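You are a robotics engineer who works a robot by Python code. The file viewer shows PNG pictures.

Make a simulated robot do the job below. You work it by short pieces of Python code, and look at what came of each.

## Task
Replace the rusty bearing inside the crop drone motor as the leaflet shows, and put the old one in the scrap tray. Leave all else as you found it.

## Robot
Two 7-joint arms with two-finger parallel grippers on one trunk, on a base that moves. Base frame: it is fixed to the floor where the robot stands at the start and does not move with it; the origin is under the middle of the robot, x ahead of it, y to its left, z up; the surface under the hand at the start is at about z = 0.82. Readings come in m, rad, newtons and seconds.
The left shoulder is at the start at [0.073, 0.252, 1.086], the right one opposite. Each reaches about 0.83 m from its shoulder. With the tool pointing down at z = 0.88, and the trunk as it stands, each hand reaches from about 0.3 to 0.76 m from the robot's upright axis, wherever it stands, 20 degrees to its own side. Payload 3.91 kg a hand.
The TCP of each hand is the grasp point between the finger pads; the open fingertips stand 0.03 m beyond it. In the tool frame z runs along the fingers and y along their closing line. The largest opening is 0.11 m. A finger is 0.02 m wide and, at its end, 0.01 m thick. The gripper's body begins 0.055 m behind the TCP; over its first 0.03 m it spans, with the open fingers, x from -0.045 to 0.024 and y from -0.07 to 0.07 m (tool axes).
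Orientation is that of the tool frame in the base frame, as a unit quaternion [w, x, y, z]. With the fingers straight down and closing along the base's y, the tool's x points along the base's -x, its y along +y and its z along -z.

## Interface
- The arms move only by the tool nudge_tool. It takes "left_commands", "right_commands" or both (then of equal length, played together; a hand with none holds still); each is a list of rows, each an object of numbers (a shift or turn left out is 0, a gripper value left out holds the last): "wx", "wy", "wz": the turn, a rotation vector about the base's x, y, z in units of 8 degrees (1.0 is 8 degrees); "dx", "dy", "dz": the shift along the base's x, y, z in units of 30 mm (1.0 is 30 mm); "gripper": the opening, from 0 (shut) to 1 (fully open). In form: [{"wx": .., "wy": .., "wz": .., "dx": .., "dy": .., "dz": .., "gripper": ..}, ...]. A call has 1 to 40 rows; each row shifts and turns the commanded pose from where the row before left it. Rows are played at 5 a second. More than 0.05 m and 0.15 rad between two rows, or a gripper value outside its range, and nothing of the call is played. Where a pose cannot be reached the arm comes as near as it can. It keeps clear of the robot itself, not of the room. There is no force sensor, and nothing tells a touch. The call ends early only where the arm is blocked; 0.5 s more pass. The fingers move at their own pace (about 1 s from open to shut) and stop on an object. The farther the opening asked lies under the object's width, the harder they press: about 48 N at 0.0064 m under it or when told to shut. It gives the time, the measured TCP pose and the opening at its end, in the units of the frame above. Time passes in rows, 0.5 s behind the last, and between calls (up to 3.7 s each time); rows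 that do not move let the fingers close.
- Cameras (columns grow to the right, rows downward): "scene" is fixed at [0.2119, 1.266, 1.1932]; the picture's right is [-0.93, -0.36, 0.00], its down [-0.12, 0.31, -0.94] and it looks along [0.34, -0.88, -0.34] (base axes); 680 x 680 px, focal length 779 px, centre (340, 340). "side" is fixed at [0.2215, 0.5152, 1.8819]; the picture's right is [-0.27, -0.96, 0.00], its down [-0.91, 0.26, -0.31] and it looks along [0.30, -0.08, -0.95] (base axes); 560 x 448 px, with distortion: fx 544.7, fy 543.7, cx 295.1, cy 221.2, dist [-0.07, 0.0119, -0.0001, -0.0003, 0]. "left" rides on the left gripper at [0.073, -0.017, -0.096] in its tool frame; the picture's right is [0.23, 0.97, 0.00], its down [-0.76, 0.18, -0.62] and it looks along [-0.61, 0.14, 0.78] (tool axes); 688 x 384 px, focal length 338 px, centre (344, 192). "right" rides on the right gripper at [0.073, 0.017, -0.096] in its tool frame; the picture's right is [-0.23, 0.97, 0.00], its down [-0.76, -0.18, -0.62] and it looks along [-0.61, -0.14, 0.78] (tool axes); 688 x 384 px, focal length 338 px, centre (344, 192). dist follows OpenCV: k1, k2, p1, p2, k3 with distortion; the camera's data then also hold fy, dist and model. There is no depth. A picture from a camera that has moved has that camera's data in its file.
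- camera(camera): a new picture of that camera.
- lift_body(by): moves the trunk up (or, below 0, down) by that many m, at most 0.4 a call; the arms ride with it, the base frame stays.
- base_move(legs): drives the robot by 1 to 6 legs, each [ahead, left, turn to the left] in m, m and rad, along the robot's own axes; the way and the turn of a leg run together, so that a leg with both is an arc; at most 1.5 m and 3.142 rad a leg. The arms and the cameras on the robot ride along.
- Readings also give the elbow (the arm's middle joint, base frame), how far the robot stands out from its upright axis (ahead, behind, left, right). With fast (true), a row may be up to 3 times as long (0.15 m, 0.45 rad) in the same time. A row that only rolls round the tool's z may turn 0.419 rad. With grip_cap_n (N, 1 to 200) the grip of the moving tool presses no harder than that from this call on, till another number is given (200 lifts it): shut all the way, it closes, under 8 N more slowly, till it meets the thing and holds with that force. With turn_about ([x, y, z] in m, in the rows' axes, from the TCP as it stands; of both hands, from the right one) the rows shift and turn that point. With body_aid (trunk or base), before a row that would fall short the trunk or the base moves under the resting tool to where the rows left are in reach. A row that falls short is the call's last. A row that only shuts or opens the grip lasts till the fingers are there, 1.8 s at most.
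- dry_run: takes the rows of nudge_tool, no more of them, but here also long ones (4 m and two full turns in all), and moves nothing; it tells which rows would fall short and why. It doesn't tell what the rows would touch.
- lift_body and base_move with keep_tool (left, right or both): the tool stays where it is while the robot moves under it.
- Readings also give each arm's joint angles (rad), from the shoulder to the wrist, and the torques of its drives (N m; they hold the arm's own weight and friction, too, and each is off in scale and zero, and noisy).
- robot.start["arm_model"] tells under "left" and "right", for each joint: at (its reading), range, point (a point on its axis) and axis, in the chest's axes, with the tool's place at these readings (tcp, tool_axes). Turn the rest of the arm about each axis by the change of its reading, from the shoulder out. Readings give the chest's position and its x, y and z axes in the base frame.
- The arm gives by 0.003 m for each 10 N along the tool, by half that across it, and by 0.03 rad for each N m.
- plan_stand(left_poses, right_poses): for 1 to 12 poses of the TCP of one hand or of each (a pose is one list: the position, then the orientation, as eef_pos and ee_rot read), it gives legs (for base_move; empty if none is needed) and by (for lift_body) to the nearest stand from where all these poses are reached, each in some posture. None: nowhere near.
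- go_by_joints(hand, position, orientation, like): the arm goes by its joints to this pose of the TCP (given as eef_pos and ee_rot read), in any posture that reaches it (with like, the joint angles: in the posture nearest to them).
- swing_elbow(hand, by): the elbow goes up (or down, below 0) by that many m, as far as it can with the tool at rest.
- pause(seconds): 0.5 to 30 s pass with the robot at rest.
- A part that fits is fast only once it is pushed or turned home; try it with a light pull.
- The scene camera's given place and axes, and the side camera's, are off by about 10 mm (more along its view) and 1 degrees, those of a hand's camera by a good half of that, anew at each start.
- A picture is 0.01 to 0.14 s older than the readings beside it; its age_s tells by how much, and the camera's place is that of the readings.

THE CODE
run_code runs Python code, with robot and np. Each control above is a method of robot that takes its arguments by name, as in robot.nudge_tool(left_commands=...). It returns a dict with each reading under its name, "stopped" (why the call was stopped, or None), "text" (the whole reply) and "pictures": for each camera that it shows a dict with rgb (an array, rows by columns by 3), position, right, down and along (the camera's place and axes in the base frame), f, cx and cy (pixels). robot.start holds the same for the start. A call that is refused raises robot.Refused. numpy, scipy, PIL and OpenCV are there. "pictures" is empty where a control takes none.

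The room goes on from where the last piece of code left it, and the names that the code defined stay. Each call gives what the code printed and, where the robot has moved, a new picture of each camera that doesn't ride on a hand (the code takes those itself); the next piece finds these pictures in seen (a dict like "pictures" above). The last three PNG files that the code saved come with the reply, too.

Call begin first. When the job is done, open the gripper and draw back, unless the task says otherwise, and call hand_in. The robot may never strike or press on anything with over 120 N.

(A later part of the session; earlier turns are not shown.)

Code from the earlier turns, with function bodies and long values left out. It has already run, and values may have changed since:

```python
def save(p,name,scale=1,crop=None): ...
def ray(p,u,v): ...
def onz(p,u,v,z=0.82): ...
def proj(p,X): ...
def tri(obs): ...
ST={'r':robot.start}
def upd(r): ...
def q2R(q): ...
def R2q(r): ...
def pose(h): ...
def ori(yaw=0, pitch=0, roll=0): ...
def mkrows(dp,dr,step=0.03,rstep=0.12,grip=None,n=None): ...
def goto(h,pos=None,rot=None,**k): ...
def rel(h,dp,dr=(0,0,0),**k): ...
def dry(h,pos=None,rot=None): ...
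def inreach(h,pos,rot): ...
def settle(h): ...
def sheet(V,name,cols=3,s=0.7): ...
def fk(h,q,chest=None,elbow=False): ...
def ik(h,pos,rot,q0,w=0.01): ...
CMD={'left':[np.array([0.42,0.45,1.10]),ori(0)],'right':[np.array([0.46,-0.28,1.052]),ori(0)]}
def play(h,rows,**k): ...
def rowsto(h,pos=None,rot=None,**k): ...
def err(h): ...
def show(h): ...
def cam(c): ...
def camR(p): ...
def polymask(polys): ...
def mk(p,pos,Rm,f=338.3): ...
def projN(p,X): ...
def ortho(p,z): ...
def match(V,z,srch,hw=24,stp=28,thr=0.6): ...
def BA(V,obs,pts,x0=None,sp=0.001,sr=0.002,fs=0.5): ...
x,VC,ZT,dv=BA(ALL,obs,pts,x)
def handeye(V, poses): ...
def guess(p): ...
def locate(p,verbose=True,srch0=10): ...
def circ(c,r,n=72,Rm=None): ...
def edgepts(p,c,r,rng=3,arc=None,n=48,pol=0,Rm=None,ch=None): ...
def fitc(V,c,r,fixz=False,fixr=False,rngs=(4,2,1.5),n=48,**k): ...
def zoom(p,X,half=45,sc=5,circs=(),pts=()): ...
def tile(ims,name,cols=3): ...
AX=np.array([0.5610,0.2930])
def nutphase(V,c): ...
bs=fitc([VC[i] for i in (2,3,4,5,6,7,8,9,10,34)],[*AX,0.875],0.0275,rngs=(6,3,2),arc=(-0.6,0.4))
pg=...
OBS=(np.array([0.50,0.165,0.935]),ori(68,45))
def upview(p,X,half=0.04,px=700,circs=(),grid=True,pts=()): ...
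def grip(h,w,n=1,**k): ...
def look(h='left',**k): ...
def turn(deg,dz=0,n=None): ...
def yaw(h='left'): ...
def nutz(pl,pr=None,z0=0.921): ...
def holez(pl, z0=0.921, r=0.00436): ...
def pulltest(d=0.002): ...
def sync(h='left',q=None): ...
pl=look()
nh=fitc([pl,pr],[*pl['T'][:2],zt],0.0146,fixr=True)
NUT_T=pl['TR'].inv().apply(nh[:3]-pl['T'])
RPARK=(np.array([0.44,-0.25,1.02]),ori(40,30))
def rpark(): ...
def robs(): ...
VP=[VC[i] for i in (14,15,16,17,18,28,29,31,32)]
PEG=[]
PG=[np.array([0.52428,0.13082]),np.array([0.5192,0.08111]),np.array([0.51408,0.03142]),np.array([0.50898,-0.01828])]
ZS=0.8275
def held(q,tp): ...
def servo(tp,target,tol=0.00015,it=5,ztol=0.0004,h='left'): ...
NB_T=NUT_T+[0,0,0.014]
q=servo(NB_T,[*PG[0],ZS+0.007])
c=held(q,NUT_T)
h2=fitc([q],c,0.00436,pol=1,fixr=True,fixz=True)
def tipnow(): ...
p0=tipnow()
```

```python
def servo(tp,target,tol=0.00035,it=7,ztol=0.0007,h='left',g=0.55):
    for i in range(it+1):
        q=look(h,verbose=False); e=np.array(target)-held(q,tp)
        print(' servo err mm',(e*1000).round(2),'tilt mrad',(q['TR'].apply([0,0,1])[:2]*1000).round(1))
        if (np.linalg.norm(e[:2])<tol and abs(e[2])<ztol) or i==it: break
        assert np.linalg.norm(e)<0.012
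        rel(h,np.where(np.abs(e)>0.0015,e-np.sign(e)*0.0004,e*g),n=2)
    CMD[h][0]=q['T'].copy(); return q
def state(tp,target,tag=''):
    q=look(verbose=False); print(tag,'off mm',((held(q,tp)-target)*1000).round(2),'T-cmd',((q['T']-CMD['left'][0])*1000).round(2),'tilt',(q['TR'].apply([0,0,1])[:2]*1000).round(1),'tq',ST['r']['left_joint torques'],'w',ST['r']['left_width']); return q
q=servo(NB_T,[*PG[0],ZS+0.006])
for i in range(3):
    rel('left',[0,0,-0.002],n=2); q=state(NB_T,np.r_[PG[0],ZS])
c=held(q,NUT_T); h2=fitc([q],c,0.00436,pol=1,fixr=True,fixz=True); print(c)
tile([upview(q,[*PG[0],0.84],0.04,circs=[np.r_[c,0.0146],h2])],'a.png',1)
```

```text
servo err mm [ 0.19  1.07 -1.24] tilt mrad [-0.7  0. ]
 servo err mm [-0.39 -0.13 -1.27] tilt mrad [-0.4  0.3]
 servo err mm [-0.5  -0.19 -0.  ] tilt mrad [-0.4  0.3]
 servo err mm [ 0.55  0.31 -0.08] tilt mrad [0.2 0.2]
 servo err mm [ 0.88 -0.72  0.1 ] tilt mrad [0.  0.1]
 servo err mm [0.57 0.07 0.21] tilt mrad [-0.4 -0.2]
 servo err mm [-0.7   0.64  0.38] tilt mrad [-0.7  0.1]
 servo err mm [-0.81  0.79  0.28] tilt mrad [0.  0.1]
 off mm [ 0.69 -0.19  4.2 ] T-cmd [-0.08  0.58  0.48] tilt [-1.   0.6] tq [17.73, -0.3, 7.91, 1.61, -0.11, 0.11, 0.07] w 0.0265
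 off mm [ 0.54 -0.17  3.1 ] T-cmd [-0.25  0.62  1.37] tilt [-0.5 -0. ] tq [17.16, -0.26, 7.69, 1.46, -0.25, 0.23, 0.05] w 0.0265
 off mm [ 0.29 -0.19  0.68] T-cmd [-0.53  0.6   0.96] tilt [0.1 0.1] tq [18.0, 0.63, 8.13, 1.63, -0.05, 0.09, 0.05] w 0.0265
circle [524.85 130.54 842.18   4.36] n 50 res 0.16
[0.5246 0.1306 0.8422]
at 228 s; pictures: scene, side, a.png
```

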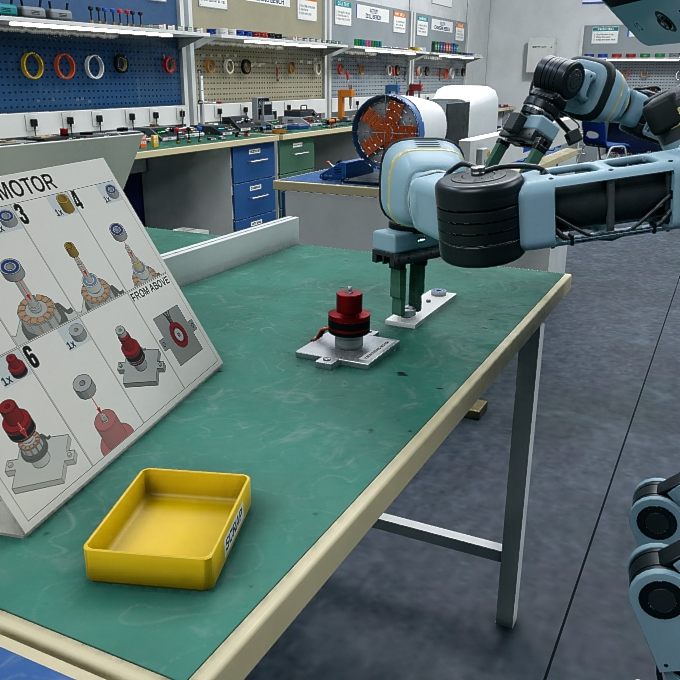

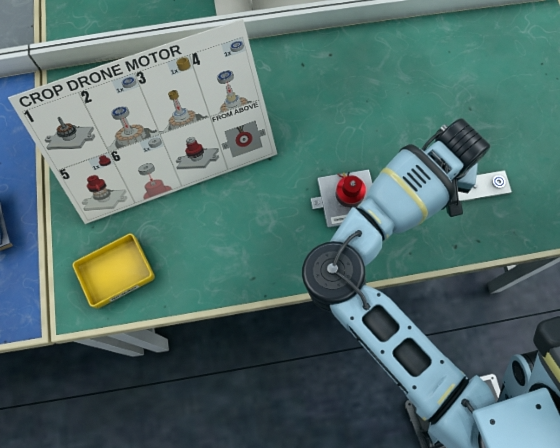

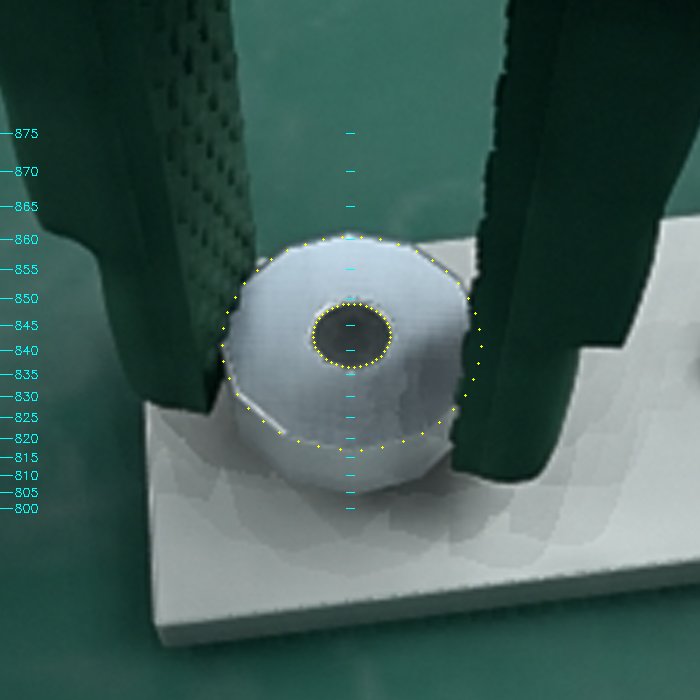

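```python
rel('left',[0,0,-0.0005],n=1); grip('left',0.042,1); rel('left',[0,0,0.03],n=3)
qa=look(); rel('left',[0,0,0.03],[0,0,np.radians(45)]); qb=look()
NUTP=fitc([qa,qb],[*PG[0],0.8415],0.00436,pol=1); print(nutphase([qa,qb],NUTP[:3]))
goto('left',[*PG[0],0.99],ori(-22)); grip('left',0.056,0); goto('left',[*AX,0.99],ori(-22))
robs()
q1=look(); pr=look('right')
bt=fitc([q1,pr],[*AX,0.905],0.0175)
tile([upview(qb,[*PG[0],0.84],0.04,circs=[NUTP]),upview(pr,[*AX,0.88],0.05,circs=[bt,bs])],'a.png',2)
```

```text
loc n 97 res 0.052 TCP [0.5234 0.1304 0.8941] tip-cmd mm [-1.13  0.31  0.27] rot mrad [ 0.3 -0.9 -2.2]
loc n 228 res 0.054 TCP [0.5242 0.1313 0.9243] tip-cmd mm [-0.41  1.18  0.44] rot mrad [ 0.5  0.5 -3.7]
circle [524.71 130.64 840.97   4.33] n 98 res 0.1
(np.float64(18.1330546070281), np.float64(0.06382163249531385))
loc n 358 res 0.044 TCP [0.5588 0.2937 0.9918] tip-cmd mm [-2.18  0.65  1.75] rot mrad [-2.  -0.8 -2.4]
loc n 385 res 0.067 TCP [0.5015 0.1635 0.9332] tip-cmd mm [ 1.49 -1.54 -1.89] rot mrad [-2.8  2.  -4.3]
circle [561.36 293.11 905.01  17.32] n 89 res 0.21
at 240 s; pictures: scene, side, a.png
```

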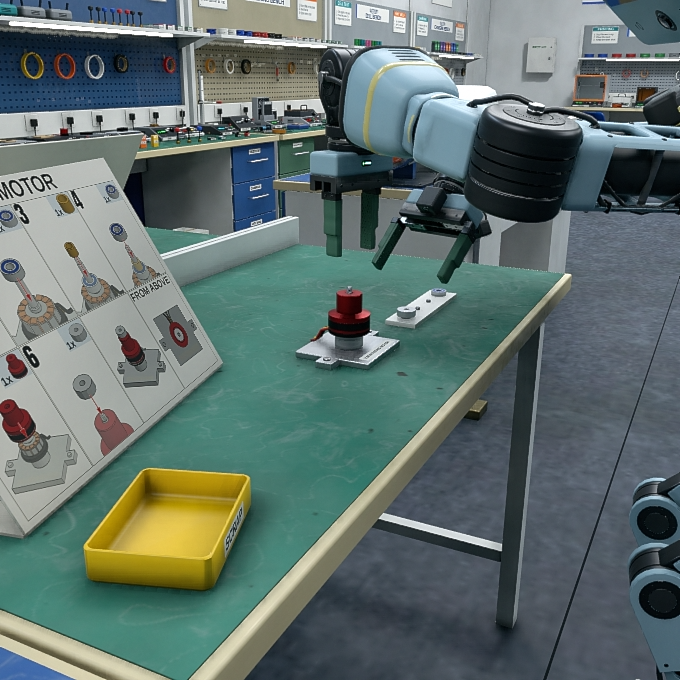

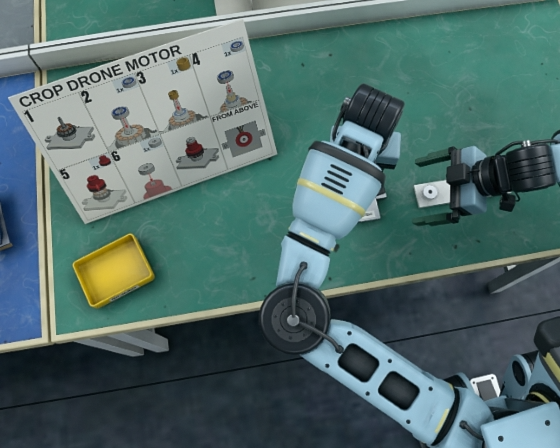

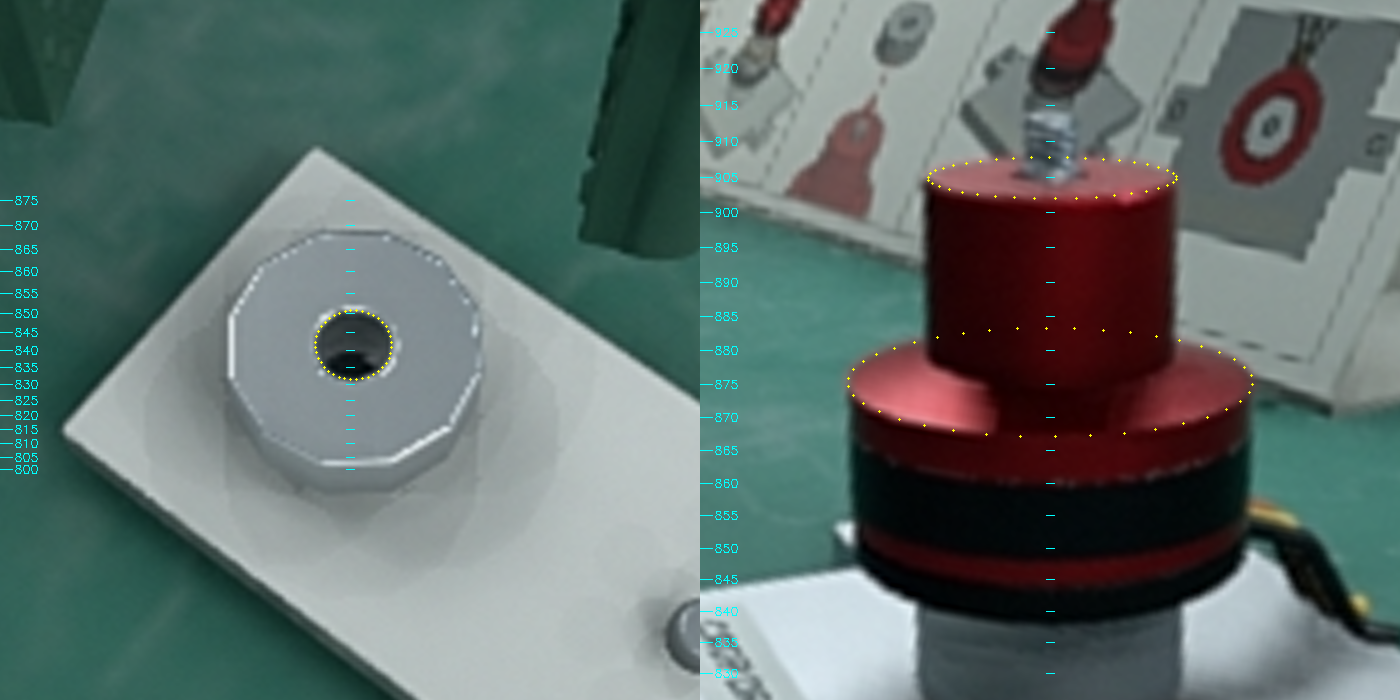

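```python
sync(q=q1); REF_BELL=pr
TIP=np.array([0,0,0.022])
goto('left',[*AX,0.95],step=0.02); goto('left',[*AX,0.917],step=0.01)
q=servo(TIP,[*AX,0.915-0.022],tol=0.0005,it=4)
grip('left',0.0,1); q=state(TIP,np.r_[AX,0.893]); 
BELL_T=q['TR'].inv().apply(np.r_[AX,0.905]-q['T']); print(BELL_T)
for i in range(3):
    rel('left',[0,0,0.002],n=2); q=state(BELL_T,np.r_[AX,0.905])
pr=look('right')
tile([upview(q,[*AX,0.89],0.05,circs=[np.r_[held(q,BELL_T),0.0173]]),upview(pr,[*AX,0.88],0.05,circs=[bt,bs])],'a.png',2)
```

```text
sync [-2.21  0.7   1.75]
 servo err mm [-1.17 -0.39 -0.92] tilt mrad [ 1.3 -2.1]
 servo err mm [ 0.02  0.02 -0.03] tilt mrad [ 1.4 -2.3]
 off mm [ 0.01 -0.03  0.22] T-cmd [ 0.04 -0.01  0.2 ] tilt [ 1.1 -2.5] tq [16.97, 0.57, 7.77, 1.22, -0.1, 0.07, 0.08] w 0.0342
[-0.     -0.      0.0102]
 off mm [-0.07  0.13  1.71] T-cmd [-0.03  0.13 -0.09] tilt [ 1.  -2.4] tq [17.98, 0.92, 8.42, 1.37, -0.01, 0.03, 0.07] w 0.0342
 off mm [0.55 0.66 4.26] T-cmd [0.59 0.66 0.46] tilt [ 0.5 -2.9] tq [18.04, 0.11, 8.5, 1.12, -0.04, 0.01, 0.05] w 0.0342
 off mm [0.61 0.53 6.27] T-cmd [0.64 0.52 0.47] tilt [ 1.4 -2.4] tq [18.16, 0.13, 8.5, 1.18, -0.03, -0.01, 0.08] w 0.0342
loc n 398 res 0.061 TCP [0.5014 0.1629 0.9334] tip-cmd mm [ 1.5  -2.13 -1.62] rot mrad [-1.7  1.5 -5.8]
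at 246 s; pictures: scene, side, a.png
```

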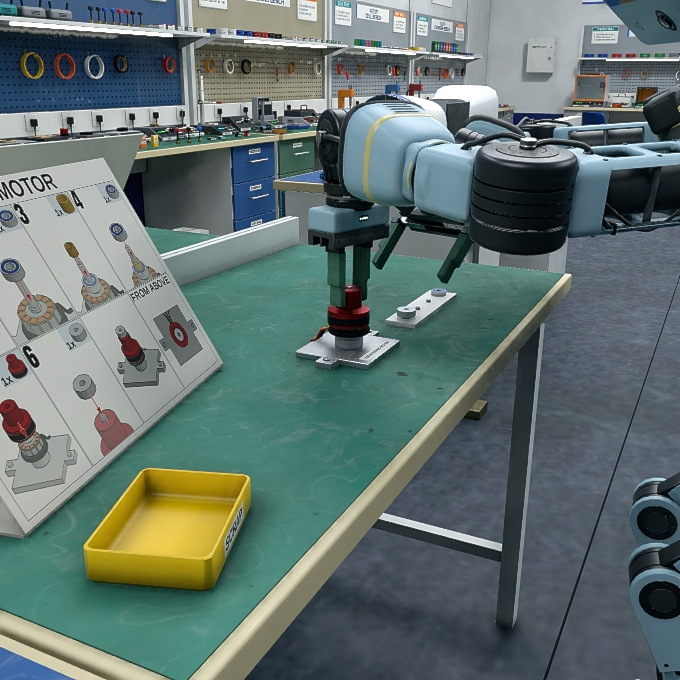

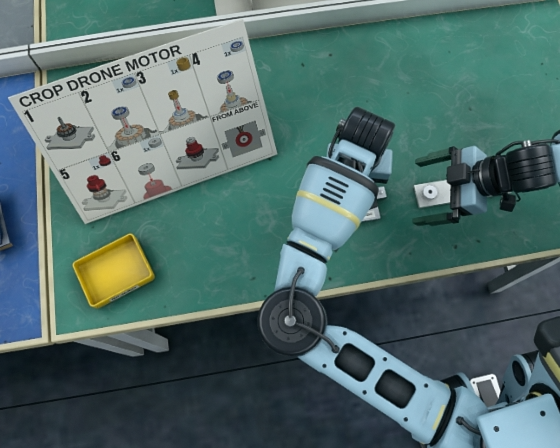

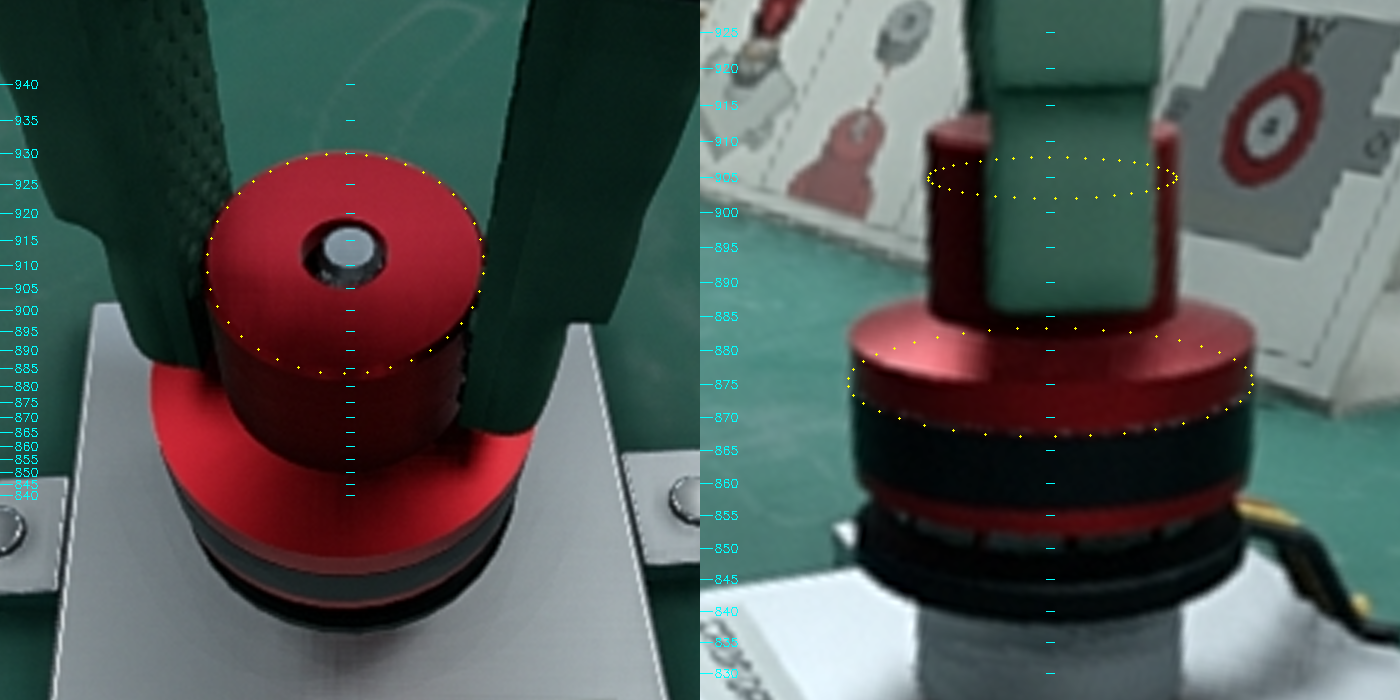

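```python
rel('left',[-0.0003,-0.0003,0.015],n=6); q=state(BELL_T,np.r_[AX,0.905]); pa=look('right')
rel('left',[0,0,0.02],n=6); q=state(BELL_T,np.r_[AX,0.905]); pb=look('right')
rel('left',[0,0,0.04],n=8); q=state(BELL_T,np.r_[AX,0.905]); pr=look('right')
tile([upview(pa,[*AX,0.89],0.05,500),upview(pb,[*AX,0.89],0.05,500),upview(pr,[*AX,0.93],0.07,500)],'a.png',3)
tile([upview(q,[*AX,0.89],0.05),upview(pr,[*AX,0.885],0.04)],'b.png',2)
```

```text
off mm [ 0.38 -0.51 21.32] T-cmd [ 0.71 -0.22  0.52] tilt [ 1.5 -1.9] tq [18.17, -0.21, 8.34, 0.97, 0.0, 0.01, 0.07] w 0.0342
loc n 400 res 0.064 TCP [0.5015 0.1629 0.9334] tip-cmd mm [ 1.54 -2.15 -1.64] rot mrad [-1.7  1.5 -5.8]
 off mm [ 0.75 -0.12 40.82] T-cmd [1.09 0.17 0.02] tilt [ 1.8 -2.5] tq [18.25, -0.32, 8.26, 0.83, 0.01, 0.0, 0.04] w 0.0342
loc n 401 res 0.059 TCP [0.5015 0.1629 0.9334] tip-cmd mm [ 1.6  -2.12 -1.67] rot mrad [-1.6  1.4 -5.5]
 off mm [ 0.93  0.25 81.19] T-cmd [1.27 0.53 0.38] tilt [ 1. -2.] tq [18.3, -0.82, 8.16, 0.69, -0.01, 0.04, 0.05] w 0.0342
loc n 401 res 0.065 TCP [0.5015 0.1629 0.9334] tip-cmd mm [ 1.54 -2.14 -1.67] rot mrad [-1.7  1.4 -5.6]
at 251 s; pictures: scene, side, a.png, b.png
```

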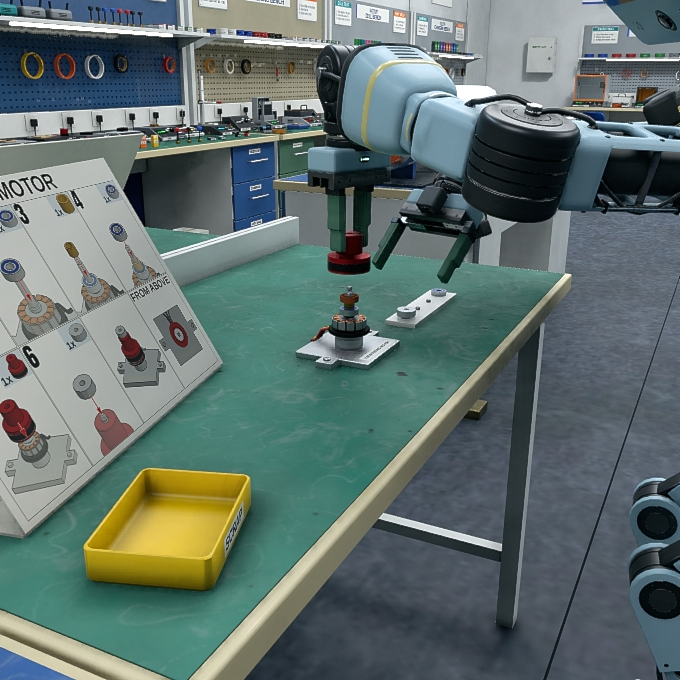

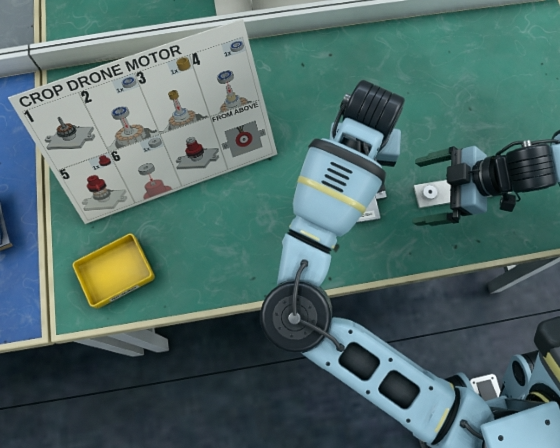

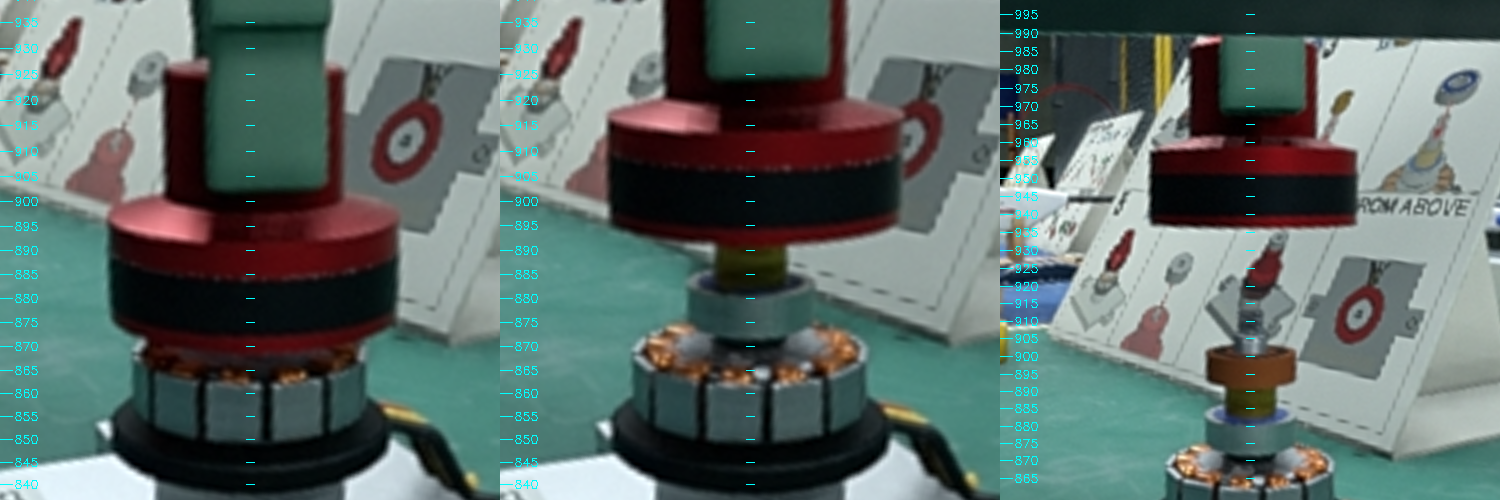

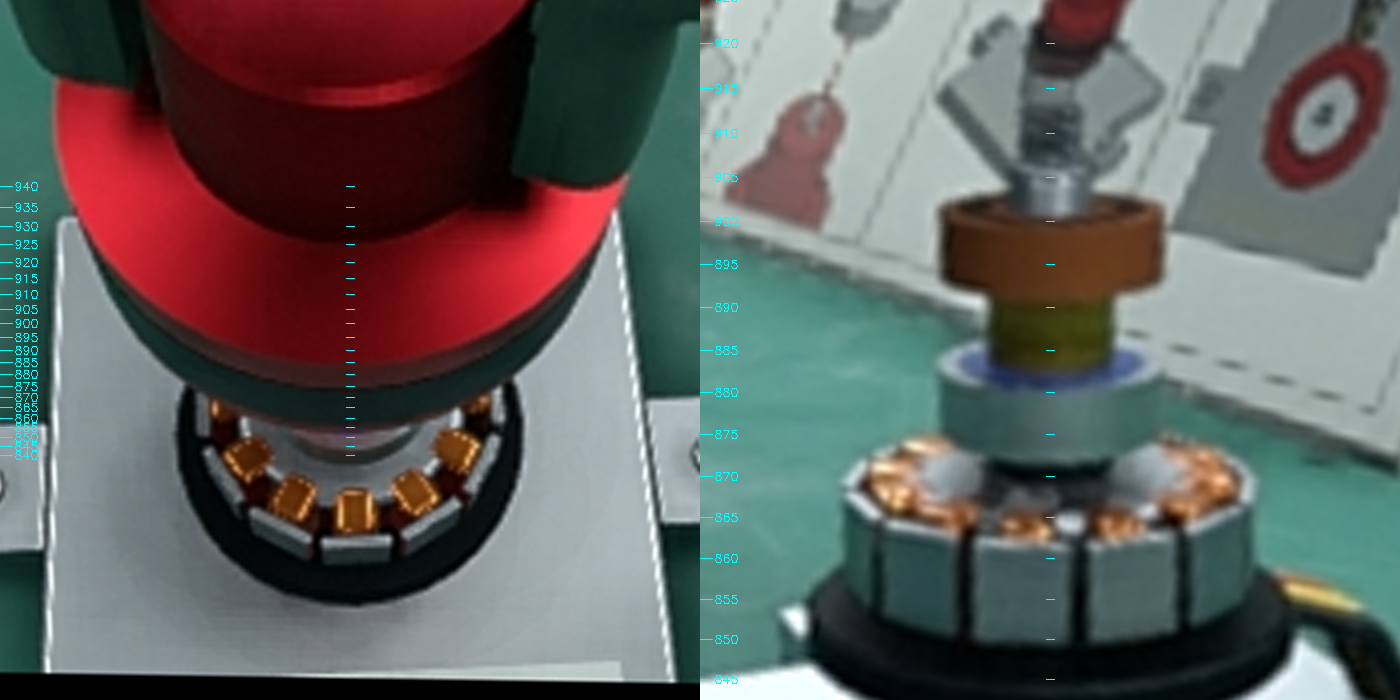

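```python
REF_STACK=pr
BB_T=BELL_T+[0,0,0.0492]; BP=np.array([0.545,0.43])
sync(q=q)
goto('left',[*BP,CMD['left'][0][2]],step=0.02); goto('left',[*BP,ZT+0.0594+0.012],step=0.02)
q=servo(BB_T,[*BP,ZT+0.004],tol=0.002,it=2)
for i in range(2):
    rel('left',[0,0,-0.002],n=2); q=state(BB_T,np.r_[BP,ZT])
tile([upview(q,[*BP,0.85],0.05,circs=[np.r_[held(q,BELL_T),0.0173],np.r_[held(q,BB_T),0.029]])],'a.png',1)
```

```text
sync [1.27 0.53 0.38]
 servo err mm [ 0.11  0.51 -7.68] tilt mrad [ 1.4 -3.1]
 servo err mm [ 0.27  0.72 -0.88] tilt mrad [ 0.3 -2.3]
 servo err mm [ 0.13  0.84 -1.1 ] tilt mrad [ 0.3 -2.2]
 off mm [0.33 0.67 2.33] T-cmd [ 0.43  1.53 -0.77] tilt [ 0.7 -2.7] tq [15.01, 1.46, 8.18, 1.31, -0.07, 0.2, 0.04] w 0.0342
 off mm [ 0.86 -0.43  0.01] T-cmd [ 0.94  0.42 -1.09] tilt [ 1.1 -2.3] tq [14.84, 2.49, 8.38, 1.23, -0.07, 0.17, 0.04] w 0.0342
at 257 s; pictures: scene, side, a.png
```

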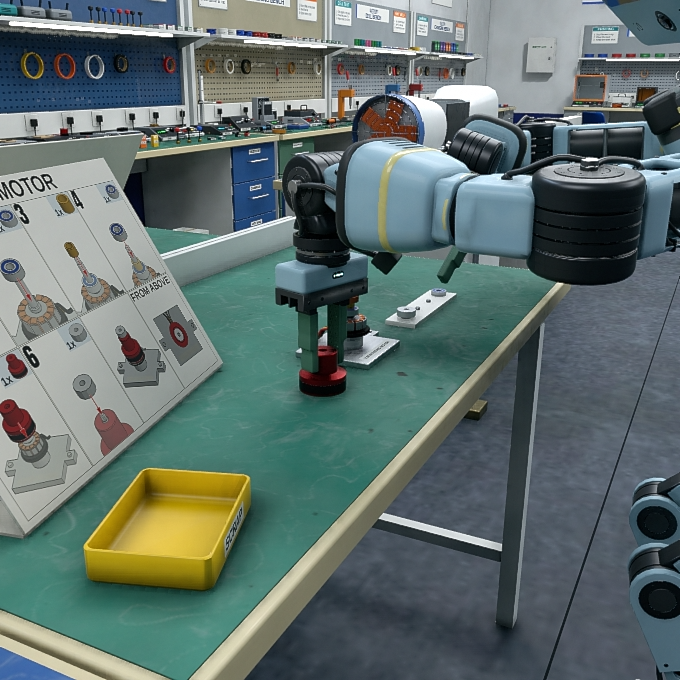

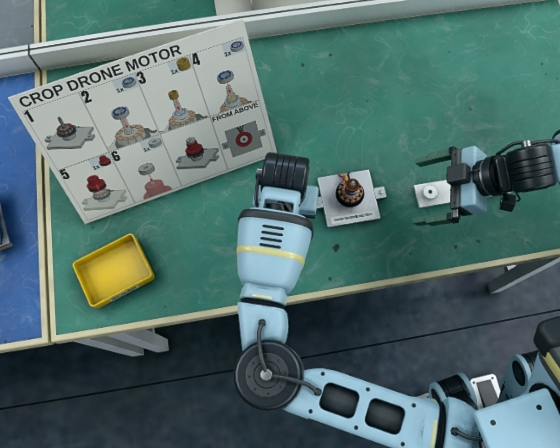

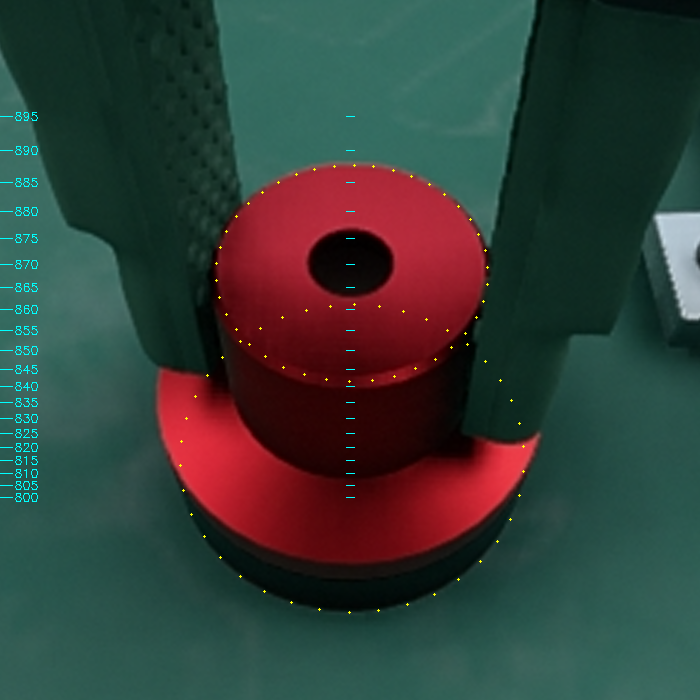

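```python
rel('left',[0,0,-0.0007],n=1); q=state(BB_T,np.r_[BP,ZT]); grip('left',0.06,1); rel('left',[0,0,0.05],n=4)
qa=look(); rel('left',[0,0,0.05],n=2); 
grip('left',0.09,0)
goto('left',[*AX,0.98],ori(-22)); VS=[]
for y in (-100,-22,60):
    goto('left',[*AX,0.96],ori(y)); VS.append(look())
goto('left',[0.545,0.293,0.96],ori(0,25)); VS.append(look())
goto('left',[*AX,0.96],ori(-22))
pr=look('right')
rt=fitc(VS,[*AX,0.901],0.013); rb=fitc(VS+[pr],[*AX,0.893],0.013,arc=(0.2,1.1),fixr=True)
lt=fitc([VS[3],pr],[*AX,0.883],0.013,arc=(0.0,1.1),fixr=True)
tp=fitc(VS,[*AX,0.9135],0.003,rngs=(2,1.5,1))
tile([upview(p,[*AX,0.89],0.035,500,circs=[rt]) for p in VS+[pr]]+[upview(qa,[*BP,0.85],0.05,500)],'a.png',3)
```

```text
off mm [-0.05 -0.43 -0.24] T-cmd [ 0.06  0.42 -0.64] tilt [ 0.7 -2.5] tq [14.58, 1.54, 8.25, 1.23, -0.09, 0.06, 0.03] w 0.0342
loc n 170 res 0.057 TCP [0.5446 0.4305 0.9289] tip-cmd mm [-0.24  1.07 -0.4 ] rot mrad [-3.2 -1.1 -2.1]
loc n 362 res 0.056 TCP [0.5608 0.2938 0.9585] tip-cmd mm [-0.29  0.78 -1.53] rot mrad [-0.8  3.5 -4.3]
loc n 355 res 0.045 TCP [0.561  0.2933 0.9592] tip-cmd mm [ 0.01  0.26 -0.83] rot mrad [-1.5 -0.2 -3.2]
loc n 238 res 0.057 TCP [0.5603 0.2932 0.9583] tip-cmd mm [-0.71  0.23 -1.73] rot mrad [ 2.6  1.7 -0.2]
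loc n 449 res 0.042 TCP [0.5444 0.2935 0.9595] tip-cmd mm [-0.68  0.57 -0.52] rot mrad [ 4.7  1.3 -3.1]
loc n 354 res 0.067 TCP [0.5016 0.1628 0.9332] tip-cmd mm [ 1.63 -2.25 -1.81] rot mrad [-1.8  1.7 -5.6]
circle [561.19 293.08 901.25  12.95] n 182 res 0.19
circle [561.21 293.09 893.58  13.  ] n 100 res 0.21
circle [561.13 293.07 883.56  13.  ] n 45 res 0.26
circle [561.06 293.05 913.53   3.06] n 191 res 0.18
at 275 s; pictures: scene, side, a.png
```

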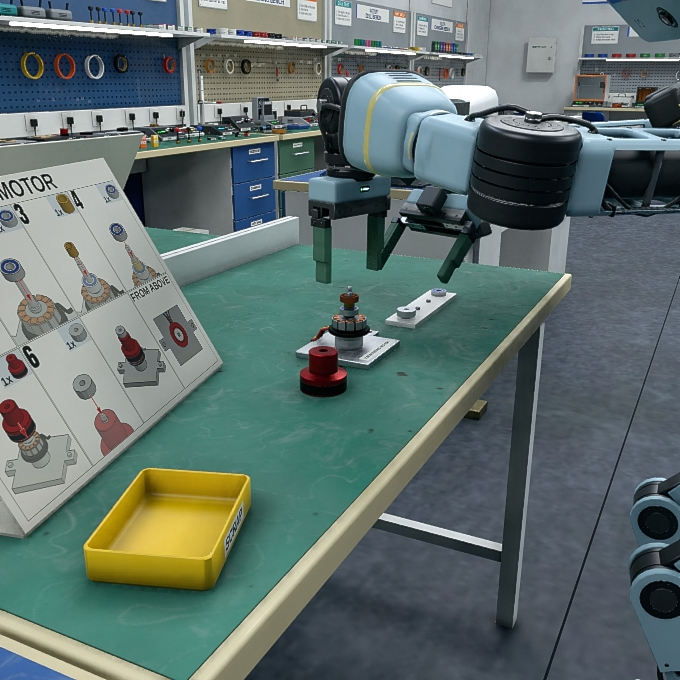

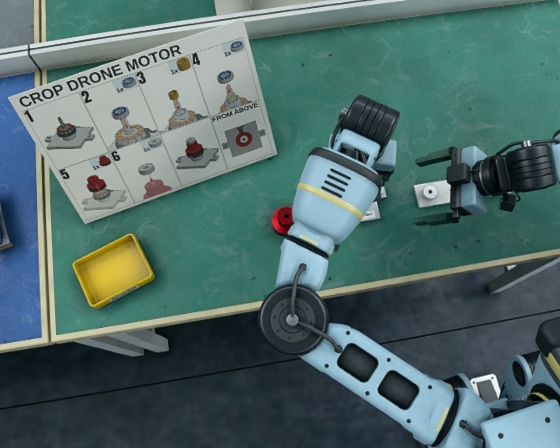

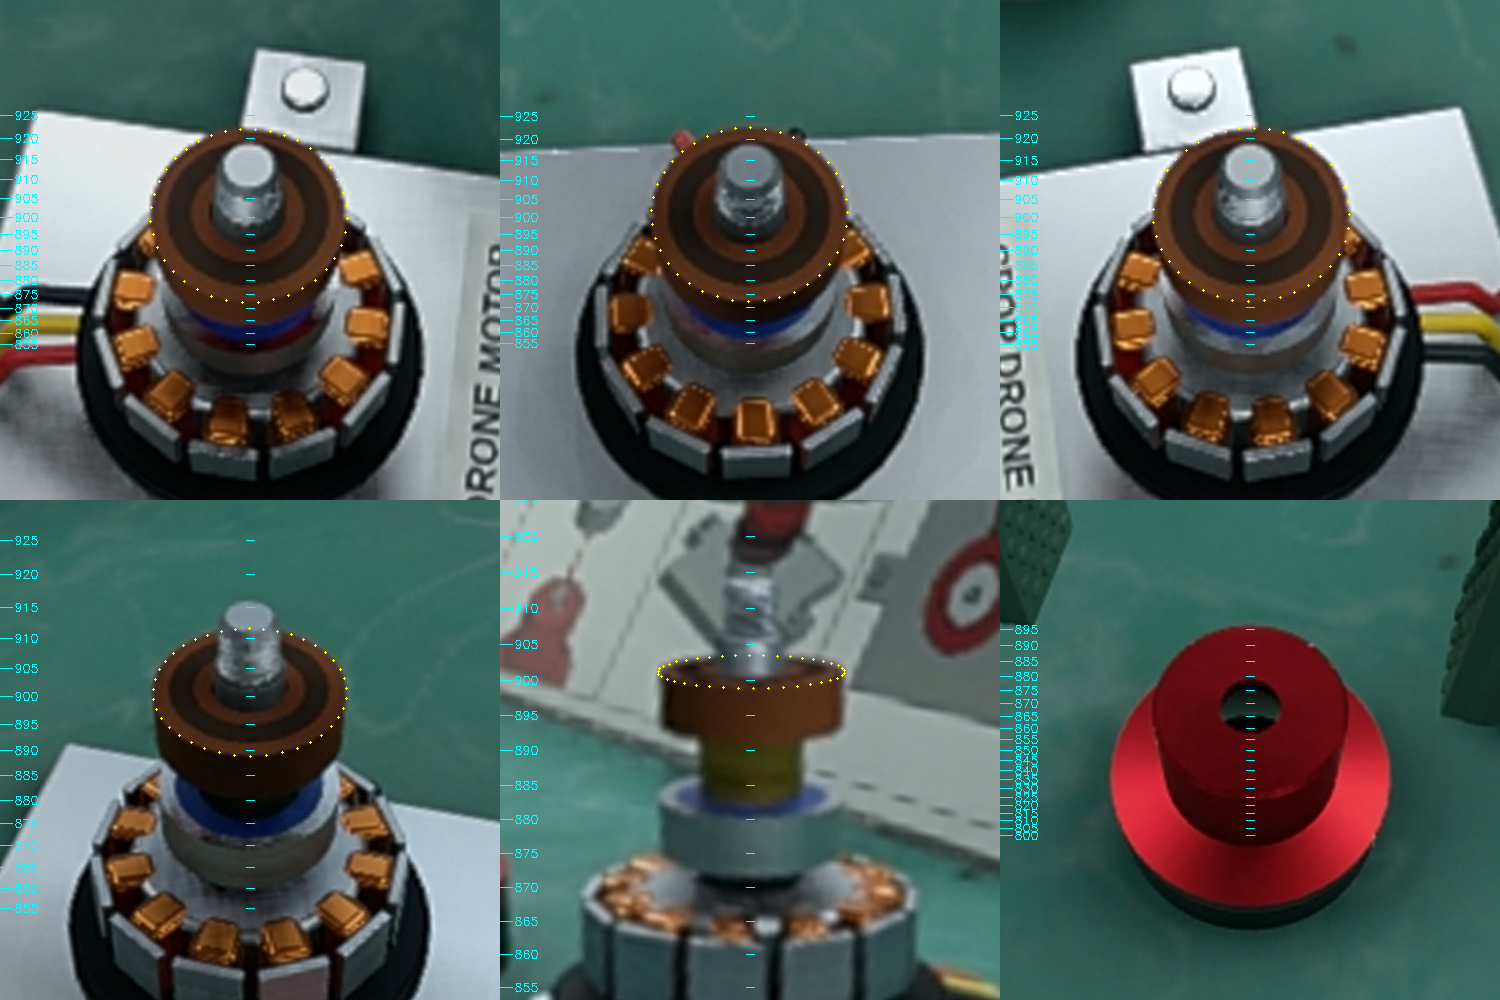

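```python
AX=np.array([0.56106,0.29305])
print(inreach('left',[0.535,0.785,0.96],ori(10))); print(inreach('left',[0.535,0.785,0.86],ori(10)))
sync(); grip('left',0.044,0)
goto('left',[*AX,0.922],ori(-22),step=0.01)
q=servo(TIP,[*AX,0.8975],tol=0.0005,it=4)
grip('left',0.0,1); q=state(TIP,np.r_[AX,0.8975]); pa=look('right')
OLD_T=q['TR'].inv().apply(np.r_[AX,0.9013]-q['T']); print(OLD_T)
for i in range(2):
    rel('left',[0,0,0.002],n=2); q=state(OLD_T,np.r_[AX,0.9013])
pr=look('right')
tile([upview(q,[*AX,0.90],0.04,500,circs=[np.r_[held(q,OLD_T),0.013]]),upview(pa,[*AX,0.895],0.04,500),upview(pr,[*AX,0.895],0.04,500)],'a.png',3)
```

```text
(False, 'left hand would fall short: row 11, 12, 13 (row 11: the arm is stretched; short by 0.018 m and 0.017 rad; no clear posture reaches the last pose from here; it does with the base 0.2 m ahead and 0.0 to the left; with body_aid the robot looks for a place from which the rows are in reach)')
(False, 'left hand would fall short: row 11, 12, 13 (row 11: the arm is stretched; short by 0.015 m and 0.017 rad; no clear posture reaches the last pose from here; it does with the base 0.071 m ahead and 0.071 to the left and the trunk moved by -0.15; with body_aid the robot looks for a place from which the rows are in reach)')
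sync [ 0.07  0.39 -0.91]
 servo err mm [ 0.06 -0.01 -2.61] tilt mrad [ 0.7 -3. ]
 servo err mm [ 0.93 -0.09  0.07] tilt mrad [ 0.8 -3.6]
 servo err mm [-0.12 -0.33  0.25] tilt mrad [ 1.1 -3.6]
 off mm [ 0.1   0.3  -0.21] T-cmd [-0.02 -0.04  0.04] tilt [ 0.8 -3.6] tq [17.27, 0.48, 7.96, 1.19, -0.07, 0.12, 0.07] w 0.0243
loc n 354 res 0.064 TCP [0.5014 0.1629 0.9334] tip-cmd mm [ 1.48 -2.15 -1.62] rot mrad [-1.8  1.4 -5.8]
[-0.     -0.0003  0.018 ]
 off mm [-0.02  0.04  1.94] T-cmd [-0.04  0.01 -0.02] tilt [ 1.1 -3.8] tq [17.64, 0.01, 8.12, 0.98, -0.08, 0.03, 0.07] w 0.0243
 off mm [ 0.04 -0.09  4.12] T-cmd [ 0.02 -0.12  0.15] tilt [ 1.4 -3.7] tq [17.66, -0.1, 8.28, 0.94, -0.05, 0.04, 0.07] w 0.0243
loc n 356 res 0.056 TCP [0.5014 0.163  0.9334] tip-cmd mm [ 1.51 -2.12 -1.66] rot mrad [-1.7  1.3 -5.7]
at 280 s; pictures: scene, side, a.png
```

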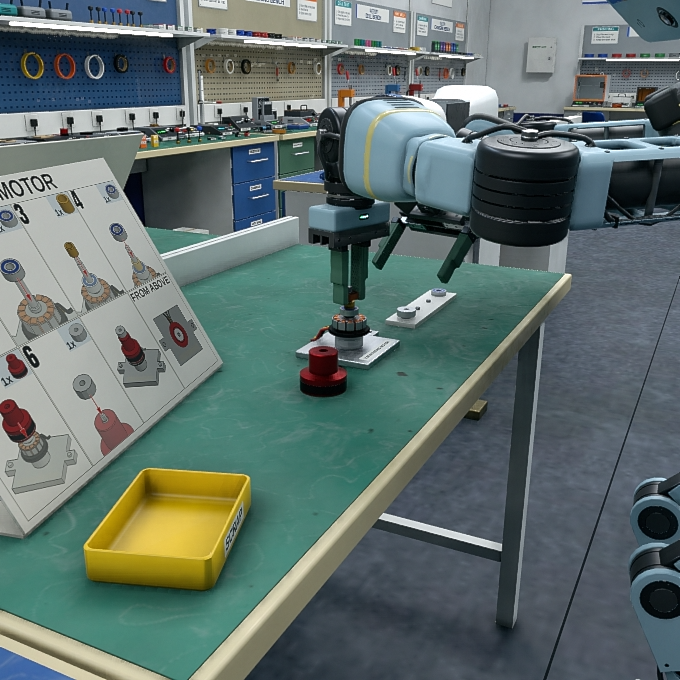

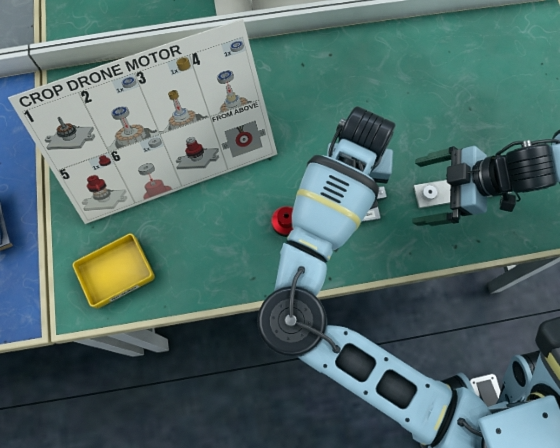

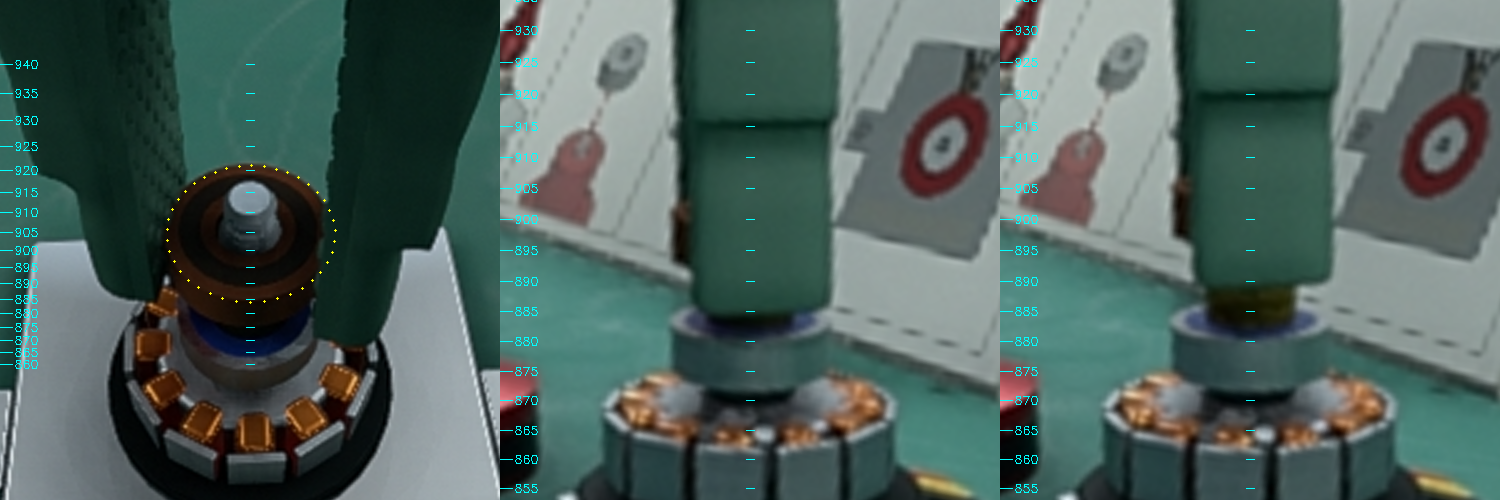

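```python
rel('left',[0,0,0.02],n=8); q=state(OLD_T,np.r_[AX,0.9013]); rel('left',[0,0,0.05],n=4); pr=look('right')
goto('left',[0.50,0.55,0.99],ori(30,0))
qt=look(); 
goto('left',[0.50,0.65,0.97],ori(60,10)); qt2=look(); 
for pos,o in [([0.52,0.77,0.93],ori(50,25)),([0.52,0.77,0.86],ori(50,25)),([0.53,0.785,0.86],ori(50,30)),([0.52,0.77,0.86],ori(50,15))]: print(inreach('left',pos,o)[1][:150])
save(qt,'b.png',2); save(qt2,'c.png',2)
tile([upview(pr,[*AX,0.895],0.04,600)],'a.png',1)
```

```text
off mm [ 0.8  -0.1  23.84] T-cmd [ 0.78 -0.13 -0.12] tilt [ 1.2 -3.8] tq [17.43, -0.24, 8.02, 0.8, -0.02, 0.03, 0.06] w 0.0243
loc n 358 res 0.06 TCP [0.5013 0.1629 0.9334] tip-cmd mm [ 1.37 -2.16 -1.64] rot mrad [-1.7  1.3 -5.8]
loc n 145 res 0.083 TCP [0.4989 0.5528 0.9884] tip-cmd mm [-1.19  2.77 -1.56] rot mrad [-1.7  3.8 -5.3]
locate: too few 0
every row is in reach
every row is in reach
every row is in reach
every row is in reach
at 287 s; pictures: scene, side, b.png, c.png, a.png
```

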